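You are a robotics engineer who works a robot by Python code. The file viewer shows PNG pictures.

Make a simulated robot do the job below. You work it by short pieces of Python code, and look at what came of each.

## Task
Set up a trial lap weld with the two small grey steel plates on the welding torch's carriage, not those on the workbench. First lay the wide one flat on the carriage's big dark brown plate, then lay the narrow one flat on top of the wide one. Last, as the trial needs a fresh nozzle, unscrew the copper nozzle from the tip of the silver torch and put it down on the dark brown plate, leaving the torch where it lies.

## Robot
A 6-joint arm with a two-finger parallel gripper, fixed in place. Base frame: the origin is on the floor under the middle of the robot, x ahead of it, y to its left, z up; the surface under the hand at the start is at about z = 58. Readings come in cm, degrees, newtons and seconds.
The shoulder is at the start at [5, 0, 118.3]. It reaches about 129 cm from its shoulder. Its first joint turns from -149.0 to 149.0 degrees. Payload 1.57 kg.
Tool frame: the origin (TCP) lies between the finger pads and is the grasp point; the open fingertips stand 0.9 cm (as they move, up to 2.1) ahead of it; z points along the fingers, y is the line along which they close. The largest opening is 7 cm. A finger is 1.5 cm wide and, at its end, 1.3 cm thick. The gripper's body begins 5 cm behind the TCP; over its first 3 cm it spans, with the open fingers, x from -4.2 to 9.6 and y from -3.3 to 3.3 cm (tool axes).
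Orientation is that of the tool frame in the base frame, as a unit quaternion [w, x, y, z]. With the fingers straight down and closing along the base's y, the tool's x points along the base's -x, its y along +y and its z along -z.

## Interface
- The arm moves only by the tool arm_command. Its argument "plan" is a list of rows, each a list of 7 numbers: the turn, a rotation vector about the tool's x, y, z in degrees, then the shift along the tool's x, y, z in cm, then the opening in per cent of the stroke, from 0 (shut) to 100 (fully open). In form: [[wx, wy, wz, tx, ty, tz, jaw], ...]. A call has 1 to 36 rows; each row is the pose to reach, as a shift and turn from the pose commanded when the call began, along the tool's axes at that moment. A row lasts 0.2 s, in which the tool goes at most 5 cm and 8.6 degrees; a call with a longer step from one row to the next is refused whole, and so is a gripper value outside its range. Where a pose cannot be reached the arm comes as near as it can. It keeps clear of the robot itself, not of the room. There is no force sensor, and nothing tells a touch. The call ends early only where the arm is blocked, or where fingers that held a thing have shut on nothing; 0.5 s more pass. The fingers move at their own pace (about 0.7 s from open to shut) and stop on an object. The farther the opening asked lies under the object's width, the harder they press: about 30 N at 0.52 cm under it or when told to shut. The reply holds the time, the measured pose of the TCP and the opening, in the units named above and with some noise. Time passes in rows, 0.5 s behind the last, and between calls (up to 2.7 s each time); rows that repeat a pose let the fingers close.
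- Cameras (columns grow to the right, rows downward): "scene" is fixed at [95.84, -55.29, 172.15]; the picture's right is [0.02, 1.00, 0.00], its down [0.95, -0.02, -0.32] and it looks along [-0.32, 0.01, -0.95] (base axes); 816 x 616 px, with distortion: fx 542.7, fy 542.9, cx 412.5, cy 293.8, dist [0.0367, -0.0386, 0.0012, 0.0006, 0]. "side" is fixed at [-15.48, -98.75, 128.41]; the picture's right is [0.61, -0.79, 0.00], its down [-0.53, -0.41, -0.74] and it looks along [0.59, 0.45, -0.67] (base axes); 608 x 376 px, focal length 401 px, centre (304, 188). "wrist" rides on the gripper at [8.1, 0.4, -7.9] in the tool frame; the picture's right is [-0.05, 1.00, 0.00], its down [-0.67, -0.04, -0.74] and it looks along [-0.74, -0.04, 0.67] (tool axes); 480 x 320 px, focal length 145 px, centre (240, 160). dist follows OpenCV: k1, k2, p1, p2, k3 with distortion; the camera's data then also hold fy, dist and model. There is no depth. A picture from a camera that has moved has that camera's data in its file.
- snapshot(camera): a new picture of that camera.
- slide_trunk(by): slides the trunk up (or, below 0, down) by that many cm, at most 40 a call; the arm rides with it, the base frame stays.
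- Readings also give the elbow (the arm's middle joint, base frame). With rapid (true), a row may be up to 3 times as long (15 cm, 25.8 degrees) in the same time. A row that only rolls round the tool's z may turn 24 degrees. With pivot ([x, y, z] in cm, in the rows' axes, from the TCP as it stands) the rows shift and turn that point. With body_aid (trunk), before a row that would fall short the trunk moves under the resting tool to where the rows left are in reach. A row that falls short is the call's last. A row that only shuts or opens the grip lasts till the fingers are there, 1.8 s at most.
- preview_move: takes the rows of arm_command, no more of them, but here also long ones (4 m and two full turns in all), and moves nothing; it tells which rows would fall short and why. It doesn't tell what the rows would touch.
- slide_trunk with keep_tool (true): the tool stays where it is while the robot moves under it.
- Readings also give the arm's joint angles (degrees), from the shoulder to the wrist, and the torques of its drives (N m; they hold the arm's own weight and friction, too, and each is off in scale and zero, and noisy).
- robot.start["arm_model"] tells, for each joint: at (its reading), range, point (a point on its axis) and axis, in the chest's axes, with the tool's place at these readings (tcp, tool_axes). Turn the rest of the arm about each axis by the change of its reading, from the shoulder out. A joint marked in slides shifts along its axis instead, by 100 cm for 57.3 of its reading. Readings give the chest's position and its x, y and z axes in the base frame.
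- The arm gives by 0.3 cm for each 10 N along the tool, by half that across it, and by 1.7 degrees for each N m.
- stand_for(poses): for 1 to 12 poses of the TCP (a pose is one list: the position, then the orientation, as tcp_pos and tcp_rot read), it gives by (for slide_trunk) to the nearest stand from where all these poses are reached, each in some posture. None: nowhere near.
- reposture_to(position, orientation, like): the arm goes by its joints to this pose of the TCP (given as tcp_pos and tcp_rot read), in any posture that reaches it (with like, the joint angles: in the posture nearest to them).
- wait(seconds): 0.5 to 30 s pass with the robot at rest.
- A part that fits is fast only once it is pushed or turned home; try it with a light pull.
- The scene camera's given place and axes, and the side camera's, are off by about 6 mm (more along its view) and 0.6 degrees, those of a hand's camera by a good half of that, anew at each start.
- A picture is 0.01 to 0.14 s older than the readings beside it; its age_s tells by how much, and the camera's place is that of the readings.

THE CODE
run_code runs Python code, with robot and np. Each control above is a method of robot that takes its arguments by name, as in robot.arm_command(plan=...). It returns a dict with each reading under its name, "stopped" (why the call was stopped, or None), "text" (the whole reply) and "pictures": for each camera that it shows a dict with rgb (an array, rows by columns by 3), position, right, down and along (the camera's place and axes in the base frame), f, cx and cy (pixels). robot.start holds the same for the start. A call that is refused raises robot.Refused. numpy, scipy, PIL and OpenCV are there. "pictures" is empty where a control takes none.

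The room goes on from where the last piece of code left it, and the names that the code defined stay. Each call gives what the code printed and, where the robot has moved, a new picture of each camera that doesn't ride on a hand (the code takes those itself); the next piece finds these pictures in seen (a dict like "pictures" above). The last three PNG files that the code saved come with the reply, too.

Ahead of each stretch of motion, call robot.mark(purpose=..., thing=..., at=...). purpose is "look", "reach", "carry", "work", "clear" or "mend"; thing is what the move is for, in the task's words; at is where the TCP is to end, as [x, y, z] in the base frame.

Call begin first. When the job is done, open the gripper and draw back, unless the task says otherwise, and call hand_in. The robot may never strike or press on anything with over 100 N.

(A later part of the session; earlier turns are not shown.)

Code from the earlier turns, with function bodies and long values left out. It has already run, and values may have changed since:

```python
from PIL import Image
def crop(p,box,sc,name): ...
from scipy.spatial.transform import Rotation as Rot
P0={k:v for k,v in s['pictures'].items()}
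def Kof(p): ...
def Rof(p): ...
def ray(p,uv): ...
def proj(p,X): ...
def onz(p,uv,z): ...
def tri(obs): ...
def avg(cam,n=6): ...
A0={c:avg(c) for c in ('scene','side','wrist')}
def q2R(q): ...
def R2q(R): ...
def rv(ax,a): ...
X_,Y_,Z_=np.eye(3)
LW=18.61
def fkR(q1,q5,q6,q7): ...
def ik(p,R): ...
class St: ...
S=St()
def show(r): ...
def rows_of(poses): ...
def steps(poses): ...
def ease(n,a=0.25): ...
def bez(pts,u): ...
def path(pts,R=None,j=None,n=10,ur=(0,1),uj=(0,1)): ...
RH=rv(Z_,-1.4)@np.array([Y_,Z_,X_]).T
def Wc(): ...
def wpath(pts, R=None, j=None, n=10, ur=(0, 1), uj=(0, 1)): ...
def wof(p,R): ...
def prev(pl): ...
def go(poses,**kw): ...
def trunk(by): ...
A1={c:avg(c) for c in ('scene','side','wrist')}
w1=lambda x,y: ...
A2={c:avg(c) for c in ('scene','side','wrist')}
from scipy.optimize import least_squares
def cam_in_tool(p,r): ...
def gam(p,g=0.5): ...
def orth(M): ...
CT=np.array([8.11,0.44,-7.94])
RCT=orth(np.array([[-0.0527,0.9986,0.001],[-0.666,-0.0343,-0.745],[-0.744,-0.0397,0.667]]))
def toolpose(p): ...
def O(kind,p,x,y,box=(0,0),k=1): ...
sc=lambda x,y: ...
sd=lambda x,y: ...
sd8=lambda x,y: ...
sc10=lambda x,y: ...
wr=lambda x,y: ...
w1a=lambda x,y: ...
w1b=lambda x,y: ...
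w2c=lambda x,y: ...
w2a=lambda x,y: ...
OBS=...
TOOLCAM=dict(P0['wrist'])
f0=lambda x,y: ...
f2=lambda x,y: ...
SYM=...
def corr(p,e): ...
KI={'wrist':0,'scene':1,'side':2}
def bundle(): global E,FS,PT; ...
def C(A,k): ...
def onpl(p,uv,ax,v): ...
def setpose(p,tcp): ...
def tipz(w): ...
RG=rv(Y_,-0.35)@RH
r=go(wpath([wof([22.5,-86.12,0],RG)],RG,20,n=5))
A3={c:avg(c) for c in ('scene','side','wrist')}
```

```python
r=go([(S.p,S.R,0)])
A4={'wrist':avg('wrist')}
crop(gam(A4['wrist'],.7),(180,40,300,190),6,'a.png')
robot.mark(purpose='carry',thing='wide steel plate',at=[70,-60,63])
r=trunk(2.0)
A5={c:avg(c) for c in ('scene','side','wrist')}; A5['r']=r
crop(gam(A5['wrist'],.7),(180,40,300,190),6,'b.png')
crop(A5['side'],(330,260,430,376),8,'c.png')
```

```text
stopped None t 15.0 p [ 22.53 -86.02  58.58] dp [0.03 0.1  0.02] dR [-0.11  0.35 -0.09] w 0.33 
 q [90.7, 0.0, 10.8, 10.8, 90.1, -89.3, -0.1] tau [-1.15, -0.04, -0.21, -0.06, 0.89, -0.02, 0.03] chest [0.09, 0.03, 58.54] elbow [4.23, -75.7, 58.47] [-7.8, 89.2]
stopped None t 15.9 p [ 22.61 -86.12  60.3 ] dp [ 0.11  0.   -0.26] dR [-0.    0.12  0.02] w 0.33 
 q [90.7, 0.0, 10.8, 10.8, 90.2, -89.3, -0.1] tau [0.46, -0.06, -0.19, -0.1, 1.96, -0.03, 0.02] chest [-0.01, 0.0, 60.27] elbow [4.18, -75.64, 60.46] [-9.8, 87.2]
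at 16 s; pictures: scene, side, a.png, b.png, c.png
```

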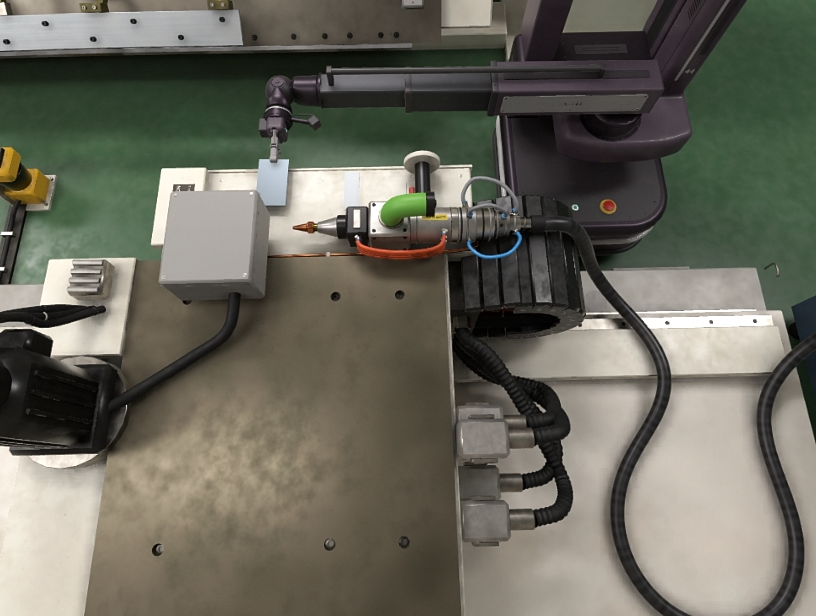

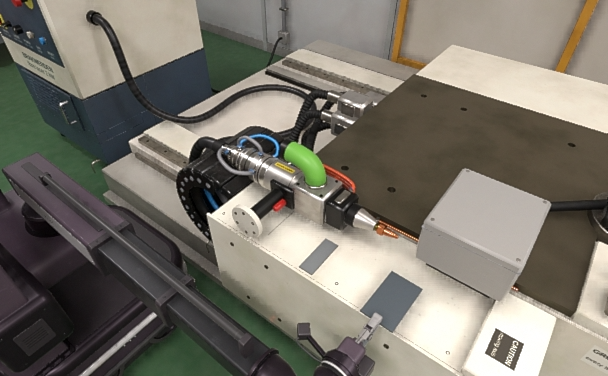

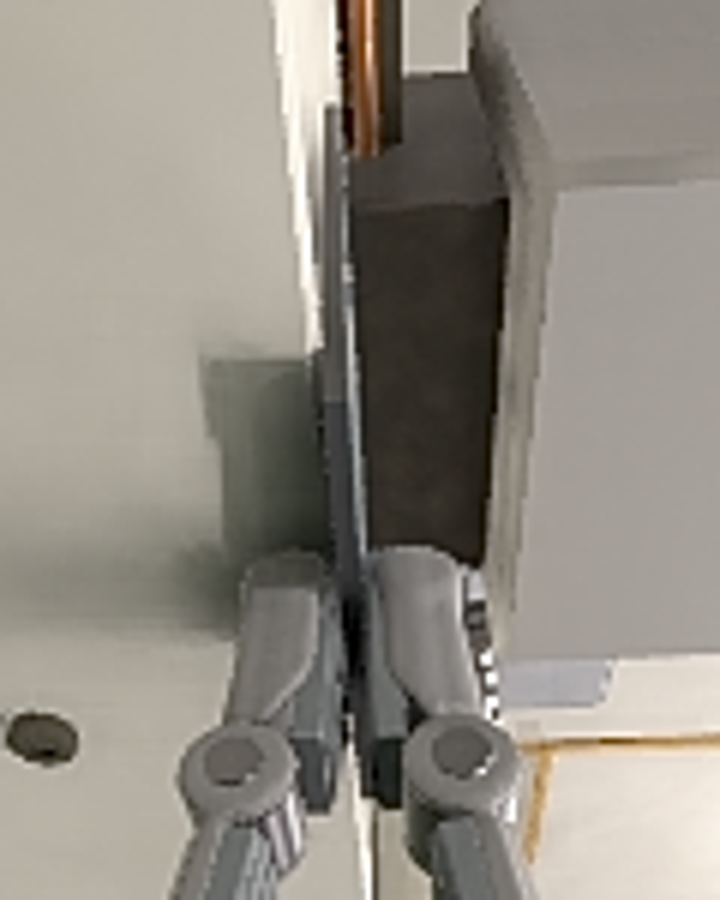

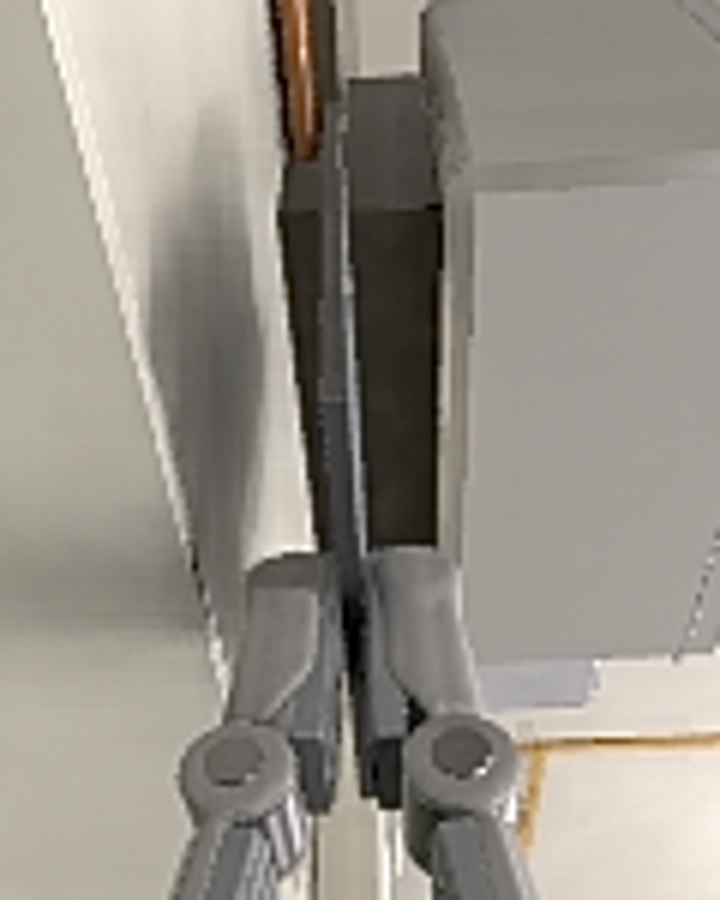

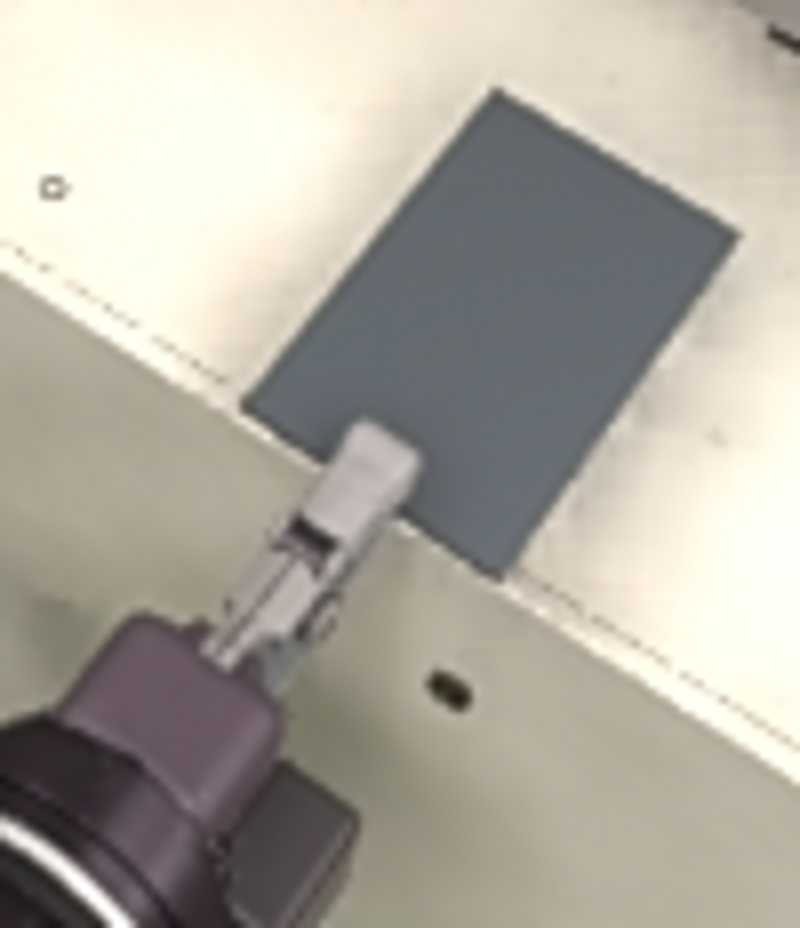

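```python
crop(gam(A5['scene'],.6),(250,40,700,180),3,'a.png')
crop(gam(A1['side'],.6),(0,80,400,376),3,'b.png')
crop(A5['scene'],(370,140,610,290),5,'c.png')
def T(obs): return tri([(corr(p,E[KI[k]]),uv) for k,p,uv in obs])
w0=lambda x,y:O('wrist',P0['wrist'],x,y,(0,0),2)
print('green',T([sc(985,370),sd(318,80),w0(510,135)]))
print('greytube',T([O('scene',P0['scene'],484,207),sd(160,32),w0(615,120)]))
print('greytube2',T([O('scene',P0['scene'],484,178),sd(65,160),w0(645,5)]))
```

```text
green (array([ 42.53, -50.82,  72.28]), [array([ 0.3, -0.3]), array([0.2, 0.3]), array([-0.1,  0.4])])
greytube (array([ 42.34, -38.88,  70.36]), [array([ 0. , -1.1]), array([1.8, 1.2]), array([2.1, 0.3])])
greytube2 (array([ 33.62, -37.81,  66.09]), [array([-0.2,  1.7]), array([-0.8, -1.4]), array([-0.8, -2.7])])
at 16 s; pictures: a.png, b.png, c.png
```

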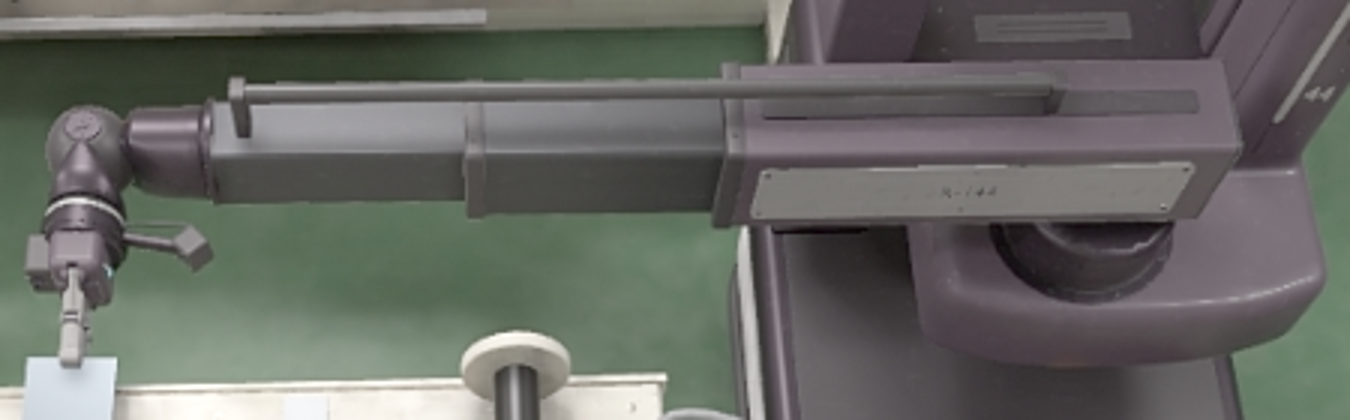

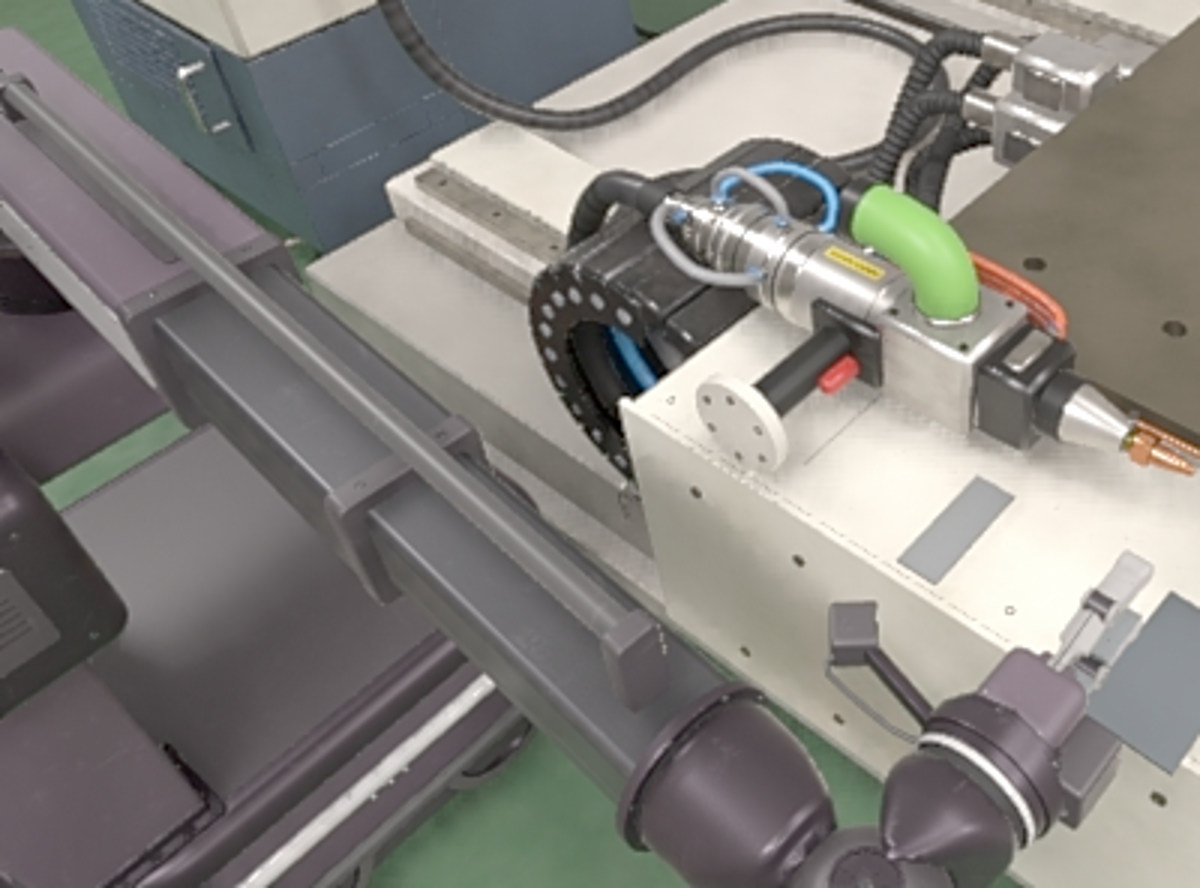

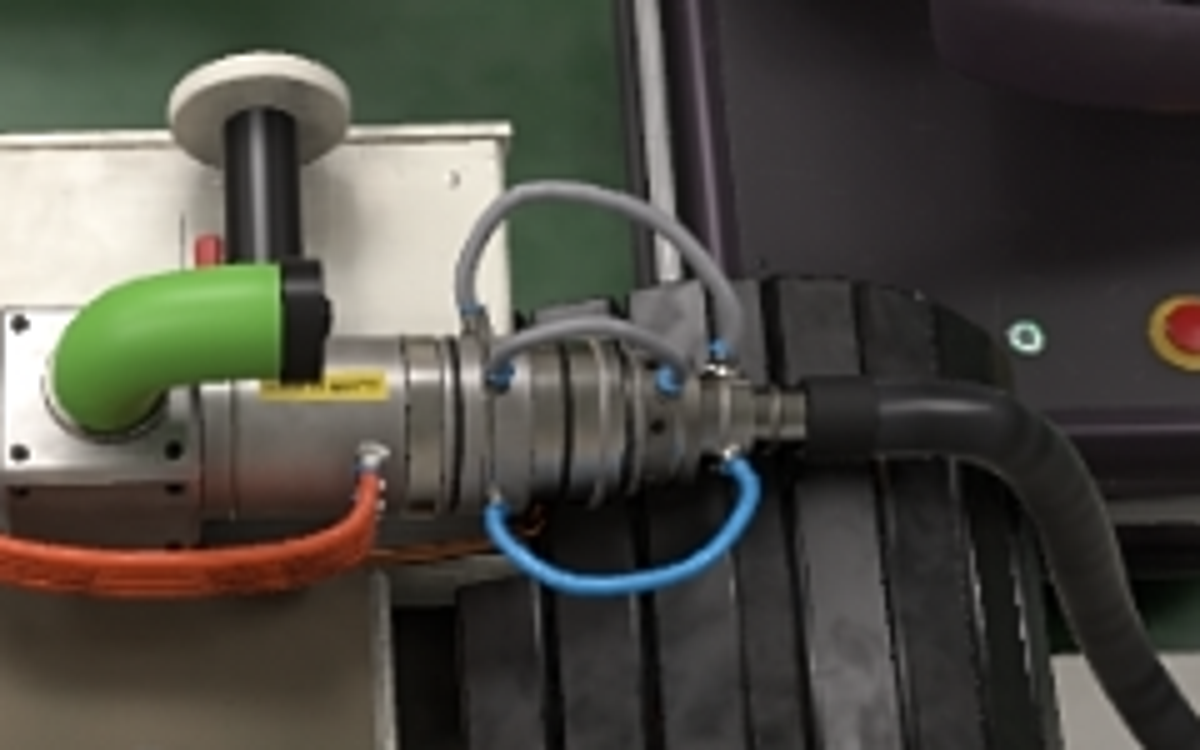

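```python
def Rt(th): return rv(Y_,th)@np.array([Y_,Z_,X_]).T
robot.mark(purpose='carry',thing='wide steel plate',at=[77.3,-57,63.2])
r=trunk(23.5)
pl=wpath([[38,-80],[63,-57]],Rt(33),0,n=26,ur=(0.25,1))
print(steps(pl),ik(*pl[-1][:2]))
r=go(pl)
A6={c:avg(c) for c in ('scene','side','wrist')}; A6['r']=r
print(toolpose(A6['wrist'])[0])
crop(gam(A6['wrist'],.7),(0,0,480,320),2,'b.png')
crop(gam(A6['scene'],.7),(340,300,480,480),6,'a.png')
crop(gam(A6['side'],.7),(340,40,480,160),7,'c.png')
```

```text
stopped None t 19.1 p [ 22.65 -86.07  83.82] dp [ 0.15  0.05 -0.24] dR [-0.    0.12  0.02] w 0.33 
 q [90.7, 0.0, 10.8, 10.8, 90.2, -89.3, -0.1] tau [-0.23, -0.02, 0.12, 0.31, 1.95, -0.01, 0.03] chest [0.03, 0.08, 83.79] elbow [4.2, -75.72, 83.66] [-33.3, 63.7]
(np.float64(3.4786571837269724), np.float64(2.2822932454442917)) {'W': [63.0, -57.0, 83.95], 'q1': np.float64(44.5), 'rad': np.float64(81.3), 'q5': np.float64(47.2), 'q6': np.float64(-53.3), 'q7': np.float64(29.0)}
stopped None t 24.6 p [ 78.74 -56.83  73.61] dp [ 0.13  0.17 -0.2 ] dR [ 0.11 -0.01 -0.03] w 0.33 
 q [44.4, 0.0, 9.5, 9.5, 47.2, -53.3, 29.1] tau [0.37, -0.05, 0.29, 0.26, 1.2, 0.77, -0.01] chest [0.06, 0.09, 83.79] elbow [55.77, -49.67, 83.48] [-33.3, 63.7]
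[ 78.64397504 -56.8609752   73.69368664]
at 25 s; pictures: scene, side, b.png, a.png, c.png
```

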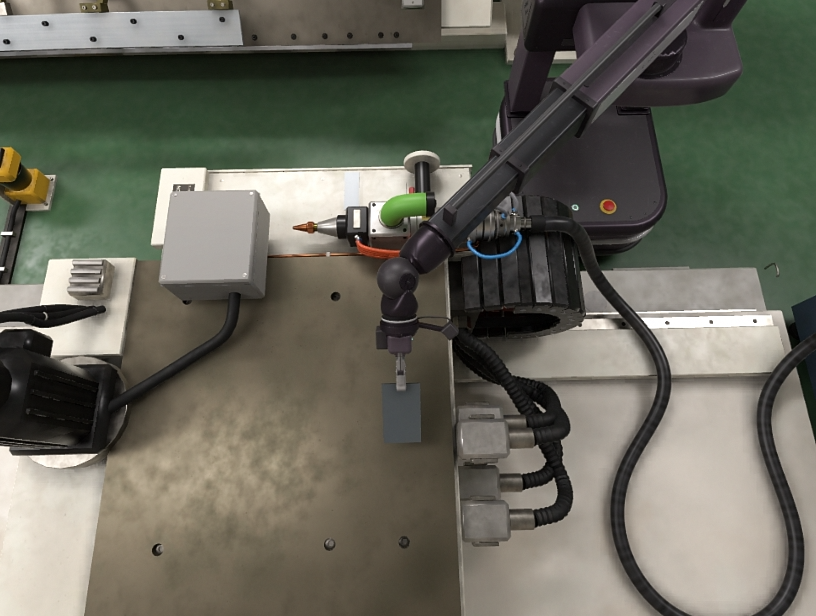

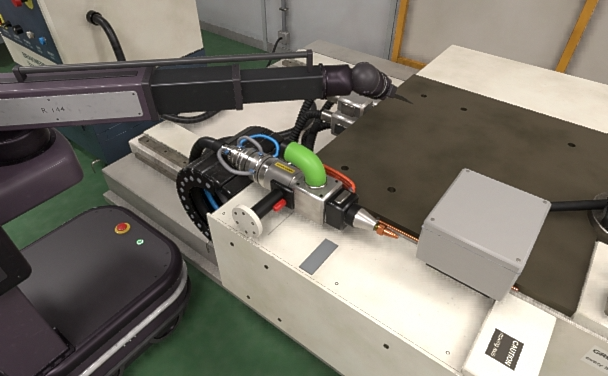

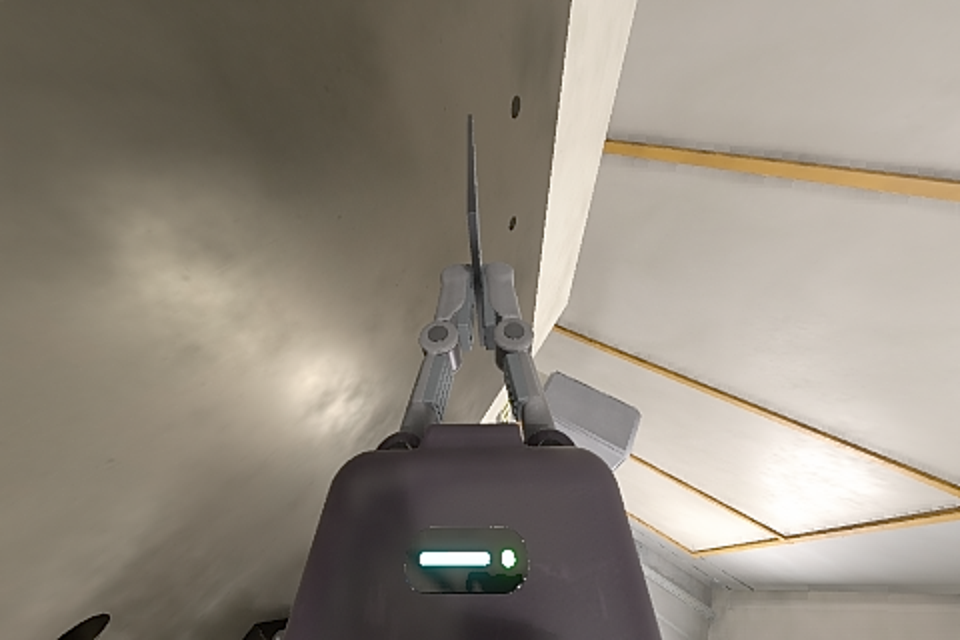

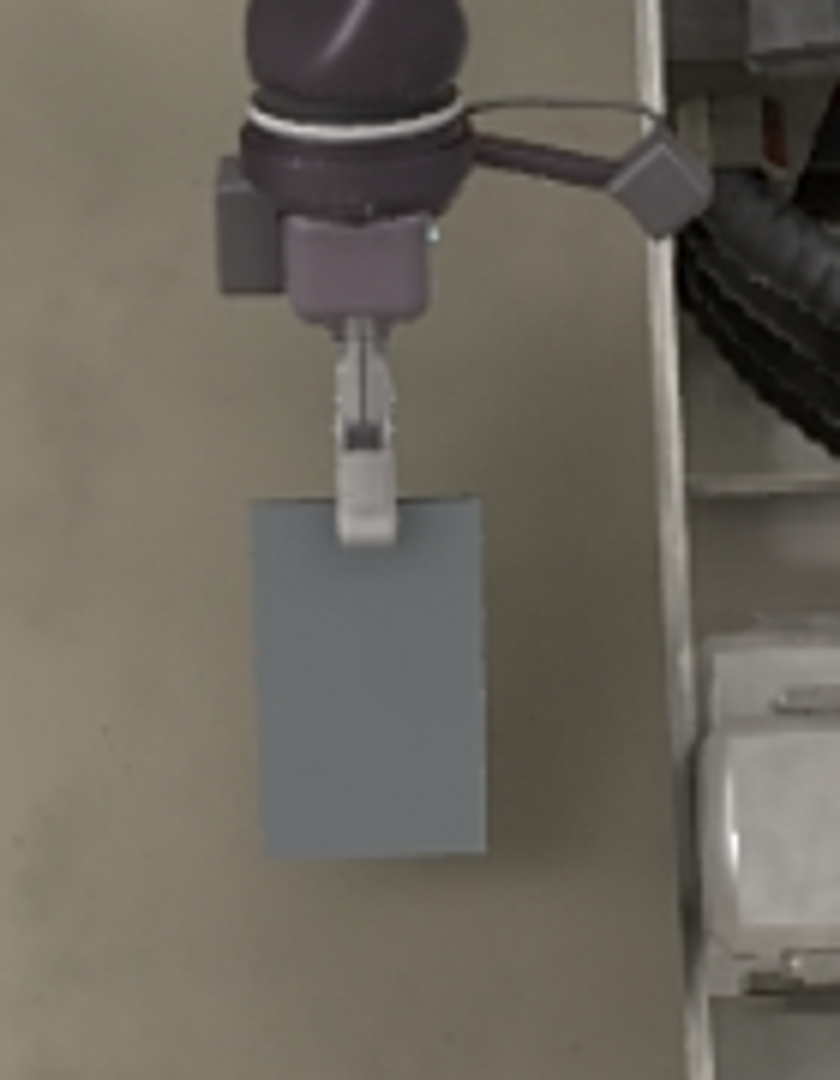

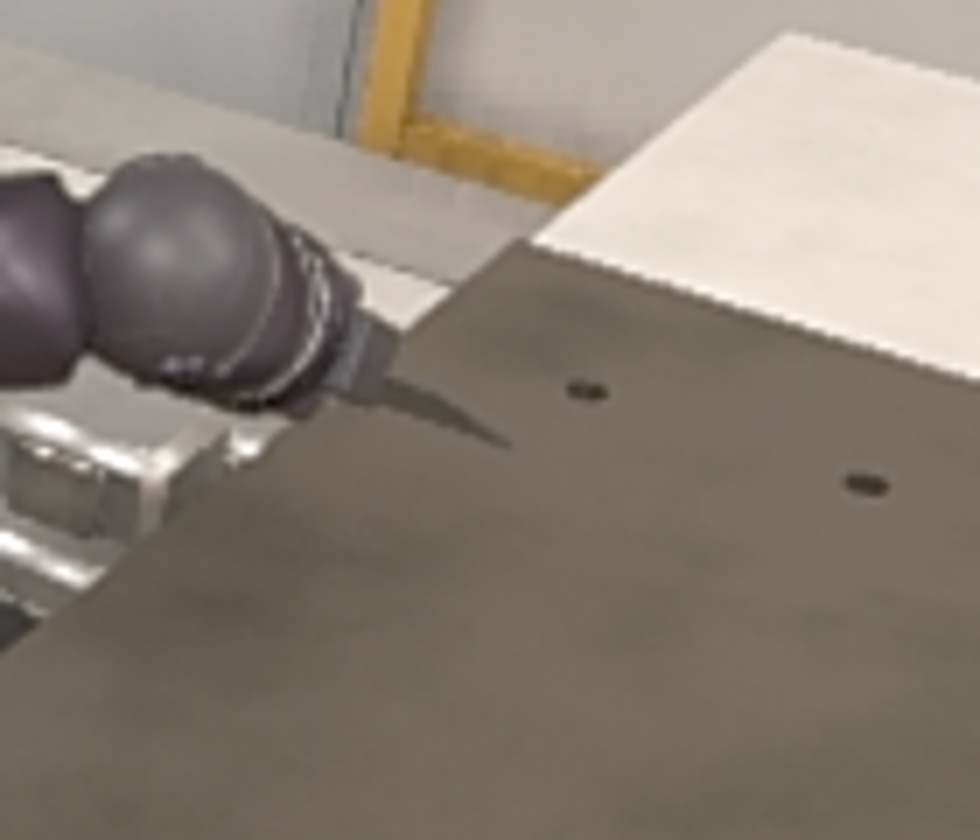

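```python
setpose(A6['wrist'],[78.69,-56.87,73.63])
w6=lambda x,y:O('wrist',A6['wrist'],x,y,(0,0),2)
sd6=lambda x,y:O('side',P0['side'],x,y,(340,40),7)
sc6=lambda x,y:O('scene',P0['scene'],x,y,(340,300),6)
OBS['hole3']=[w6(516,106),sd6(587,391),O('scene',P0['scene'],404.5,542.5)]
OBS['hole4']=[w6(513,223.5),sd6(867,485),O('scene',P0['scene'],330,544.7)]
OBS['Hf-']=[sd6(514,449),sc6(264,857)]
OBS['Hf+']=[w6(471,115),sc6(488,852)]
OBS['Hn+']=[w6(473,213),sc6(481,497)]
bundle()
p=np.array([78.69,-56.87,73.63]); print([ (p+S.R@np.array(v)).round(2) for v in ([3.4,.15,1.08],[3.4,.15,13.08],[-3.6,.15,13.08])])
cs=C(A6,'side'); n=np.array([-np.sin(np.radians(44.4)),-np.cos(np.radians(44.4)),0])
for uv,h in [((100,119),4.8),((150,117),5.1),((190,110),3.9),((240,110),4.4),((280,100),3.2),((325,99),3.2)]:
    o,d=ray(cs,np.array(uv,float)); t=(h-(o-[5,0,0])@n)/(d@n); print(uv,(o+t*d).round(1))
crop(gam(A6['side'],.7),(60,40,410,190),4,'c.png')
```

```text
rms 0.5 max 2.2
[[ 0.15 -0.11  0.3  -0.18  0.36 -0.16]
 [ 0.03  0.08 -0.02 -0.06 -0.04 -0.15]
 [ 0.12 -0.    0.64  0.23 -0.24  0.17]]
[0.03 0.08 0.12 0.13 0.12 0.07]
Wn- [ 23.49 -89.63  58.5 ] [0.09 0.08 0.04]
Wn+ [ 23.68 -82.65  58.48] [0.08 0.07 0.03]
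Wf+ [ 35.67 -82.97  58.16] [0.09 0.08 0.07]
Wf- [ 35.48 -89.94  58.17] [0.1  0.09 0.09]
Nn- [ 26.07 -69.71  58.13] [0.11 0.1  0.13]
Nn+ [ 26.09 -66.25  58.08] [0.11 0.1  0.13]
Nf+ [ 36.12 -66.23  58.04] [0.11 0.09 0.16]
Nf- [ 36.08 -69.75  58.11] [0.11 0.09 0.15]
tip [ 42.52 -80.47  62.58] [0.09 0.08 0.07]
hole1 [ 58.05 -71.01  59.99] [0.11 0.1  0.13]
hole2 [ 58.11 -57.03  60.  ] [0.13 0.1  0.14]
boxscrew [ 40.31 -86.58  74.04] [0.08 0.09 0.09]
boxscrew2 [ 58.02 -86.6   74.08] [0.1  0.11 0.12]
screw [ 27.62 -74.96  57.93] [0.1  0.1  0.12]
tscrew [ 39.5  -62.2   66.67] [0.1  0.08 0.12]
tscrew2 [ 45.67 -62.21  66.65] [0.1  0.09 0.13]
b1 [ 24.45 -88.96  52.99] [0.08 0.07 0.06]
b2 [  24.43 -103.93   32.94] [0.11 0.17 0.21]
b3 [  24.43 -100.93   52.96] [0.1  0.13 0.09]
screw3 [ 27.57 -98.94  57.91] [0.09 0.09 0.09]
hole3 [107.12 -57.07  59.94] [0.21 0.14 0.18]
hole4 [107.09 -71.09  59.94] [0.19 0.17 0.18]
Hf- [ 89.43 -60.49  66.17] [0.16 0.13 0.18]
Hf+ [ 89.46 -53.51  66.31] [0.17 0.1  0.14]
Hn+ [ 79.54 -53.43  73.16] [0.14 0.11 0.1 ]
[[ 0.74  4.63 -2.83]
 [ 0.74  2.67 -1.72]
 [ 0.75  3.58 -2.55]
 [ 0.75  1.63 -1.44]
 [ 0.71  3.54  0.78]
 [ 0.72  1.58  1.88]]
[array([ 79.68, -53.47,  73.17]), array([ 89.74, -53.47,  66.63]), array([ 89.74, -60.47,  66.63])]
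(100, 119) [ 17.4 -18.9  80.9]
(150, 117) [ 24.6 -26.4  80.7]
(190, 110) [ 31.6 -31.5  81. ]
(240, 110) [ 39.  -39.5  80.4]
(280, 100) [ 46.5 -45.1  81.5]
(325, 99) [ 53.9 -52.4  81. ]
at 25 s; pictures: c.png
```

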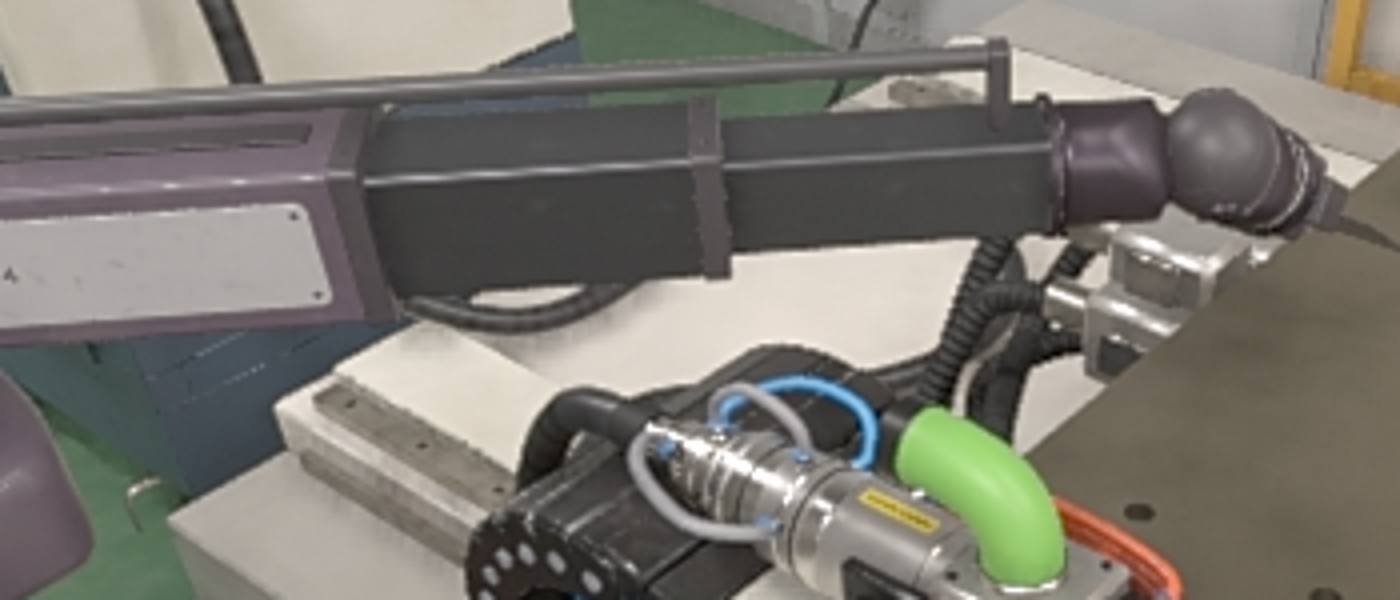

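```python
from PIL import ImageDraw
def overlay(A,k,pts,box,sc_,name=None,circ=None,g=.6,lines=()):
    im=Image.fromarray(gam(A[k],g)).crop(box); im=im.resize((im.width*sc_,im.height*sc_),Image.BICUBIC); d=ImageDraw.Draw(im); c=C(A,k)
    f=lambda X:(proj(c,X)-box[:2])*sc_
    if len(pts):
      for X,u in zip(pts,f(pts)):
        d.ellipse([u[0]-2,u[1]-2,u[0]+2,u[1]+2],fill=(255,0,0))
        if circ:
            v=np.array(X)-c['position']; v/=np.linalg.norm(v); a=np.cross(v,X_);a/=np.linalg.norm(a);b=np.cross(v,a)
            for t in np.arange(0,6.28,.2):
                u=f(np.array(X)+circ*(a*np.cos(t)+b*np.sin(t)))[0]; d.ellipse([u[0]-1,u[1]-1,u[0]+1,u[1]+1],fill=(255,255,0))
    for L in lines: d.line([tuple(u) for u in f(L)],fill=(255,0,0),width=1)
    if name: im.save(name)
    return im
setpose(A3['wrist'],[22.5,-86.02,58.5]); setpose(A5['wrist'],[22.62,-86.09,60.3])
tiles=[]
for A,k in [(A1,'scene'),(A3,'scene'),(A6,'scene'),(A6,'side'),(A0,'scene'),(A5,'side')]:
    p,R=toolpose(A['wrist']); Wp=p-LW*R[:,2]; u=proj(C(A,k),Wp)[0].astype(int)
    tiles.append(np.array(overlay(A,k,[Wp],(u[0]-32,u[1]-32,u[0]+32,u[1]+32),7,circ=3.5)))
Image.fromarray(np.vstack([np.hstack(tiles[:3]),np.hstack(tiles[3:])])).save('a.png')
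def plate_lines(A):
    p,R=toolpose(A['wrist']); return [[p+R@np.array(v) for v in ([3.4,y,1.08],[3.4,y,13.08],[-3.6,y,13.08],[-3.6,y,1.08],[3.4,y,1.08])] for y in (.15,)]
tiles=[]
for A,k in [(A3,'scene'),(A3,'side'),(A5,'side'),(A6,'scene'),(A6,'side'),(A5,'scene')]:
    L=plate_lines(A); u=proj(C(A,k),L[0][:4]).mean(0).astype(int)
    tiles.append(np.array(overlay(A,k,[],(u[0]-36,u[1]-36,u[0]+36,u[1]+36),7,lines=L,g=.8)))
Image.fromarray(np.vstack([np.hstack(tiles[:3]),np.hstack(tiles[3:])])).save('b.png')
overlay(A1,'wrist',[],(0,40,160,170),7,'c.png',lines=plate_lines(A3))
```

```text
at 25 s; pictures: a.png, b.png, c.png
```

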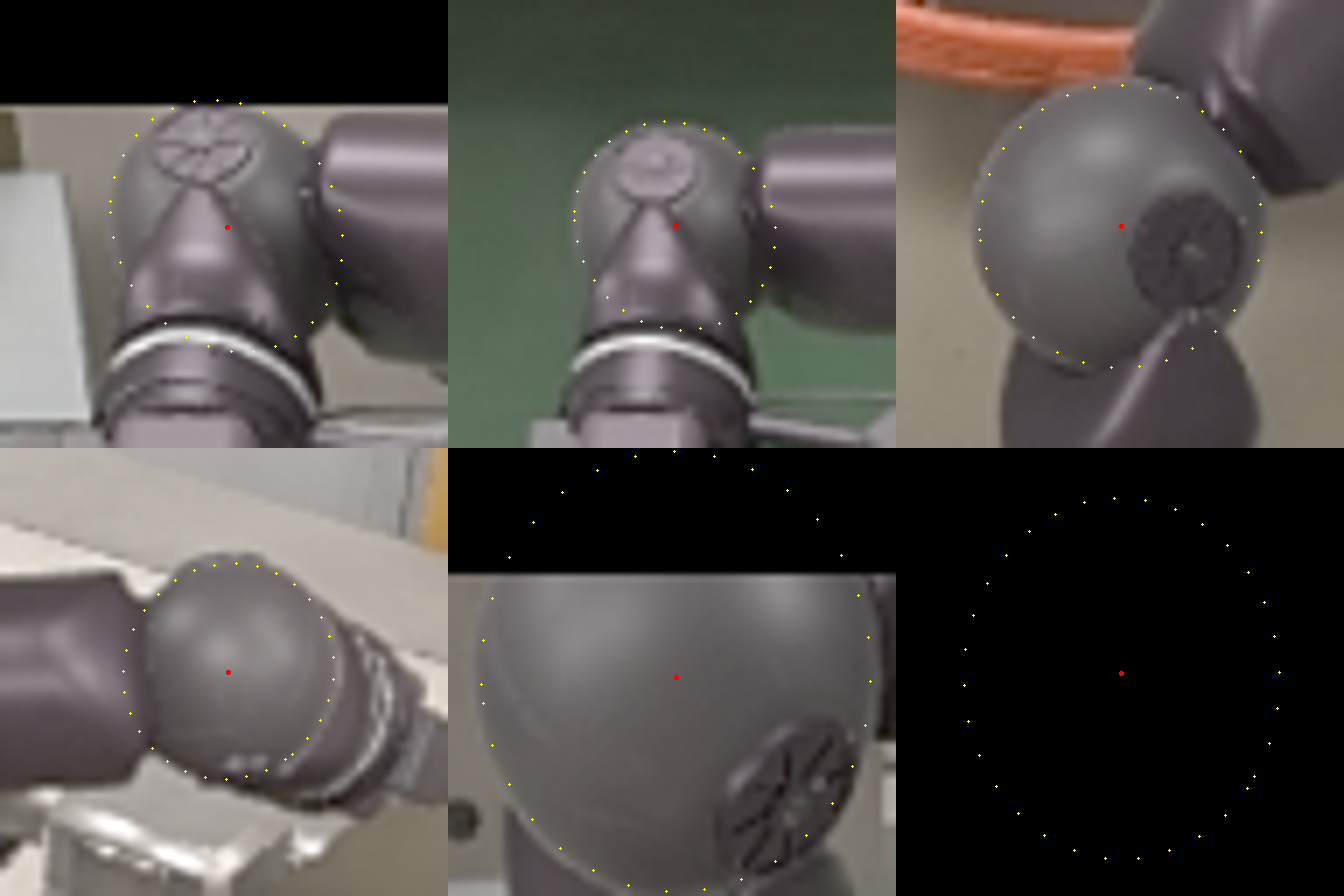

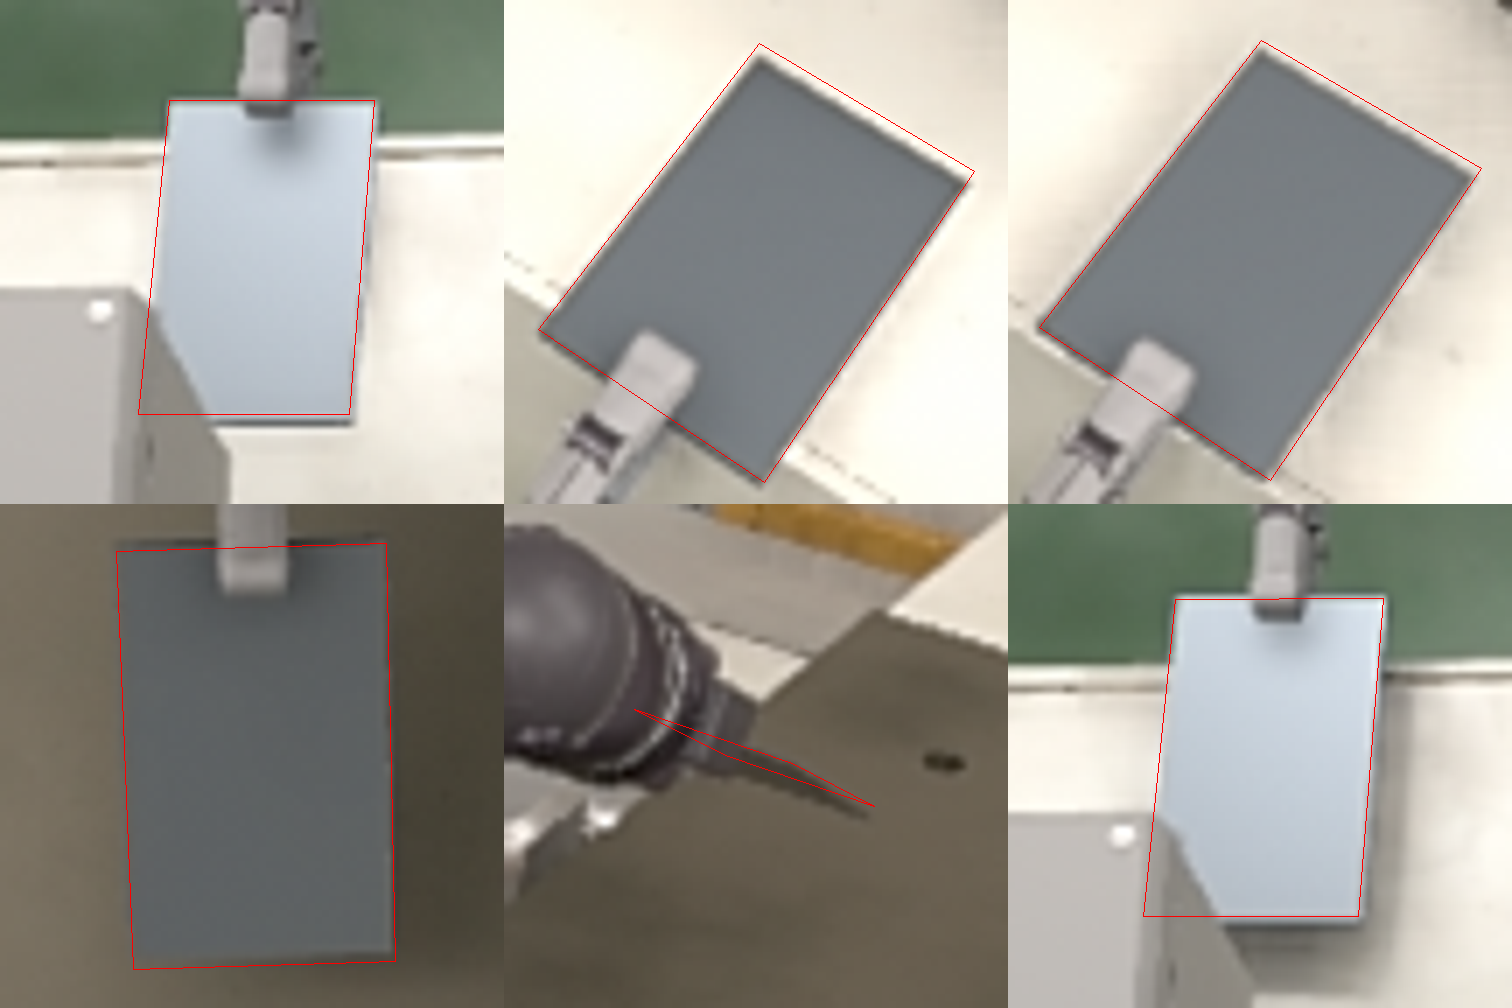

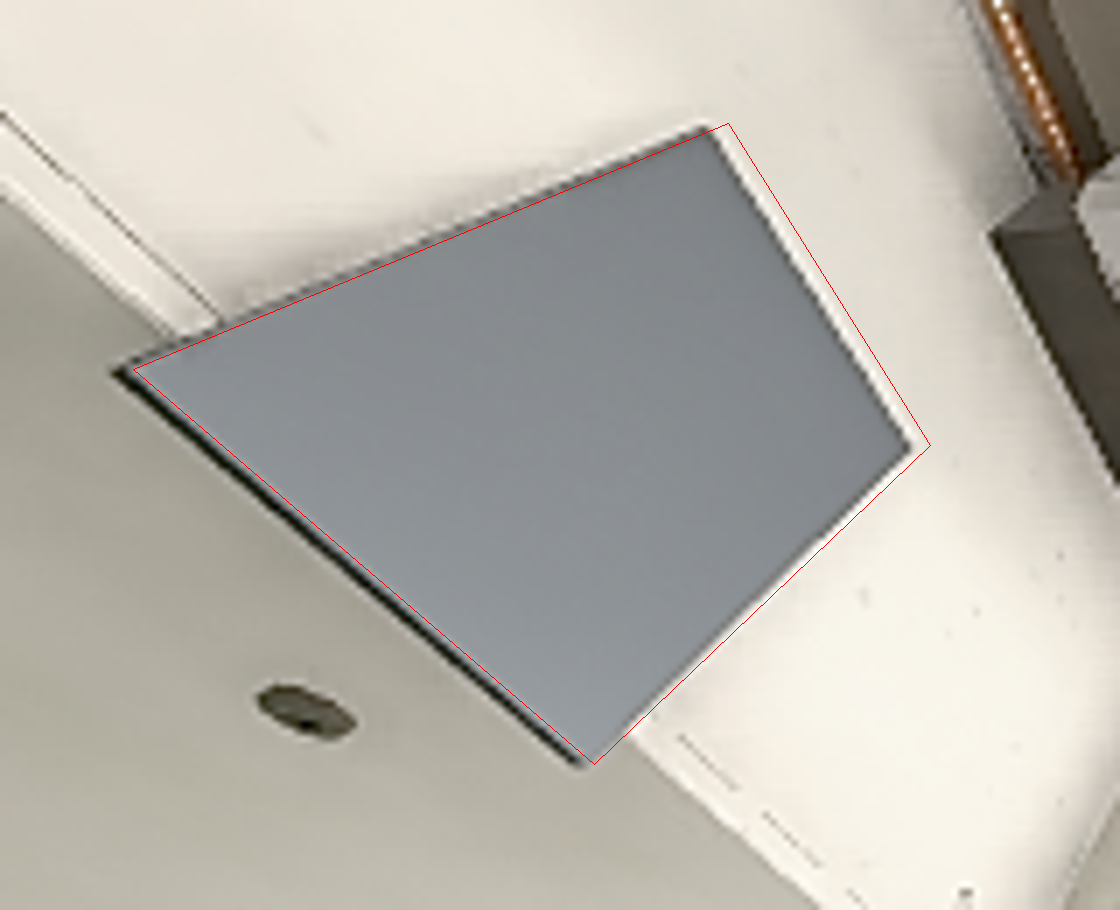

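```python
r=trunk(-6.2)
A7={c:avg(c) for c in ('scene','side','wrist')}; A7['r']=r
print(toolpose(A7['wrist'])[0])
a=np.hstack([gam(A['wrist'],.7)[40:190,190:290] for A in (A6,A7)])
crop(a,(0,0,200,150),6,'b.png')
crop(gam(A7['side'],.7),(160,60,460,200),4,'c.png')
```

```text
stopped None t 25.9 p [ 78.74 -56.8   67.52] dp [ 0.13  0.2  -0.09] dR [ 0.11 -0.01 -0.03] w 0.33 
 q [44.4, 0.0, 9.5, 9.5, 47.2, -53.4, 29.1] tau [-0.43, -0.06, 0.14, 0.22, 1.02, 0.61, 0.06] chest [0.06, -0.02, 77.59] elbow [55.91, -49.93, 77.38] [-27.1, 69.9]
[ 78.73677649 -56.85591346  67.47882055]
at 26 s; pictures: scene, side, b.png, c.png
```

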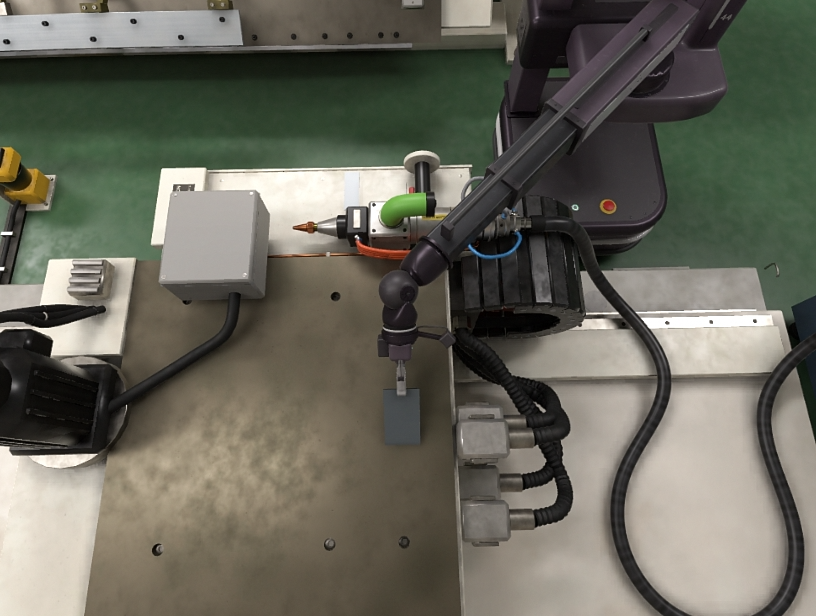

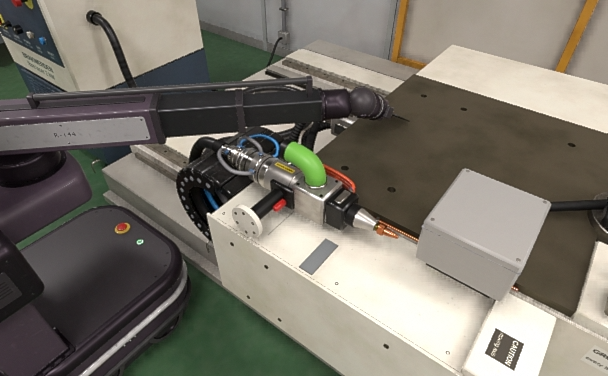

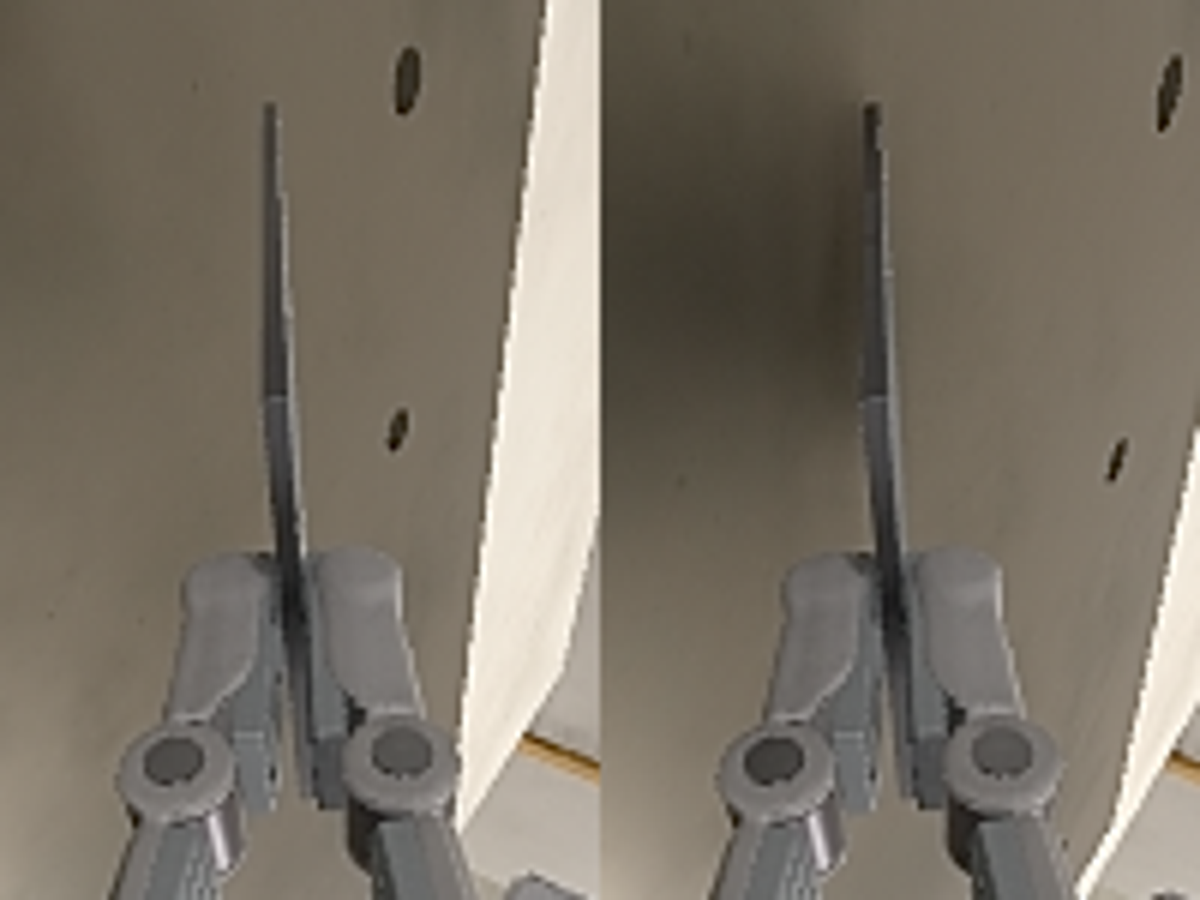

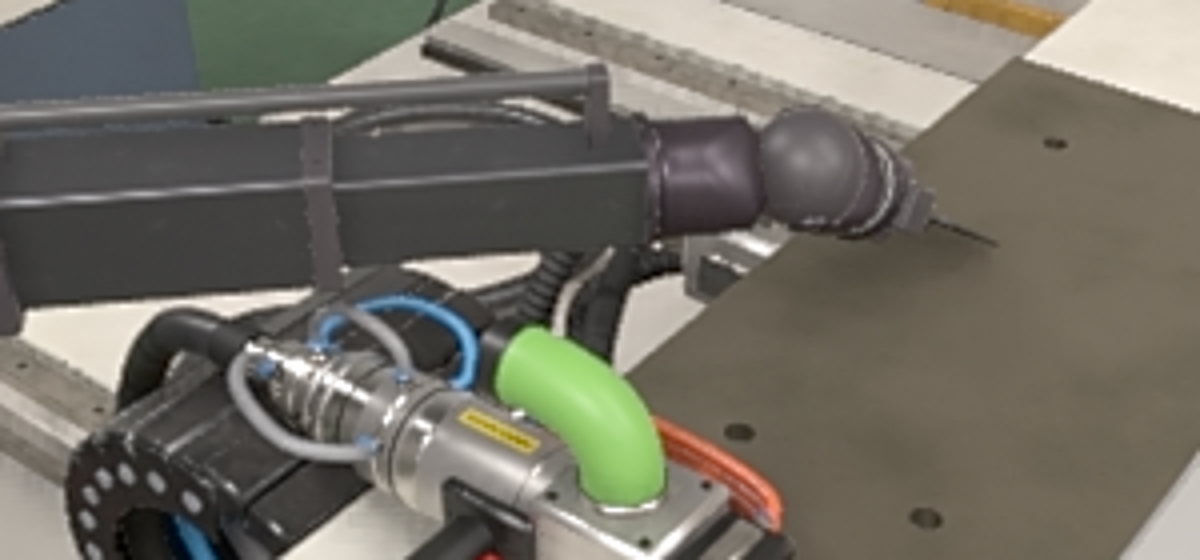

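```python
W0=Wc(); Wz=77.64; zs=59.97; zN=1.03
def wx(th,w):
    t=np.radians(th); Nz=Wz-(LW+zN)*np.sin(t)-w/2*np.cos(t)
    return -np.sqrt(144-(Nz-zs)**2)-(LW+zN)*np.cos(t)+w/2*np.sin(t), Nz, Wz-20.68*np.sin(t)-(w/2+1.3)*np.cos(t)
x0=wx(33,.33)[0]
pl=[(S.p,S.R,17)]
for u in ease(12):
    th=33+(50.8-33)*u; w_=1.2+1.0*min(1,u*1.6); dx,Nz,cz=wx(th,w_); R=Rt(th)
    pl.append((W0+[dx-x0,0,0]+LW*R[:,2],R,w_/7*100)); print(round(th,1),round(dx-x0,2),round(Nz,2),round(cz,2))
robot.mark(purpose='carry',thing='wide steel plate',at=pl[-1][0].round(1).tolist())
r=go(pl)
A8={c:avg(c) for c in ('scene','side','wrist')}; A8['r']=r
crop(gam(A8['wrist'],.6),(160,20,400,200),5,'b.png')
crop(gam(A8['scene'],.7),(340,300,480,480),5,'a.png')
```

```text
33.3 0.0 66.33 64.68
34.3 0.03 66.02 64.36
36.0 0.14 65.51 63.85
38.0 0.33 64.91 63.25
39.9 0.59 64.34 62.67
41.9 0.92 63.78 62.12
43.9 1.3 63.24 61.58
45.9 1.69 62.78 61.13
47.8 2.11 62.34 60.7
49.5 2.49 61.99 60.36
50.5 2.73 61.79 60.16
50.8 2.81 61.72 60.1
stopped None t 28.9 p [ 77.71 -56.86  63.22] dp [ 0.13  0.14 -0.11] dR [ 0.15 -0.13  0.05] w 2.28 
 q [43.1, 0.0, 10.1, 10.1, 29.4, -62.5, 39.6] tau [-0.01, -0.05, 0.45, 0.42, 0.52, 0.41, 0.06] chest [0.04, -0.01, 77.6] elbow [58.87, -50.03, 77.46] [-27.1, 69.9]
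at 29 s; pictures: scene, side, b.png, a.png
```

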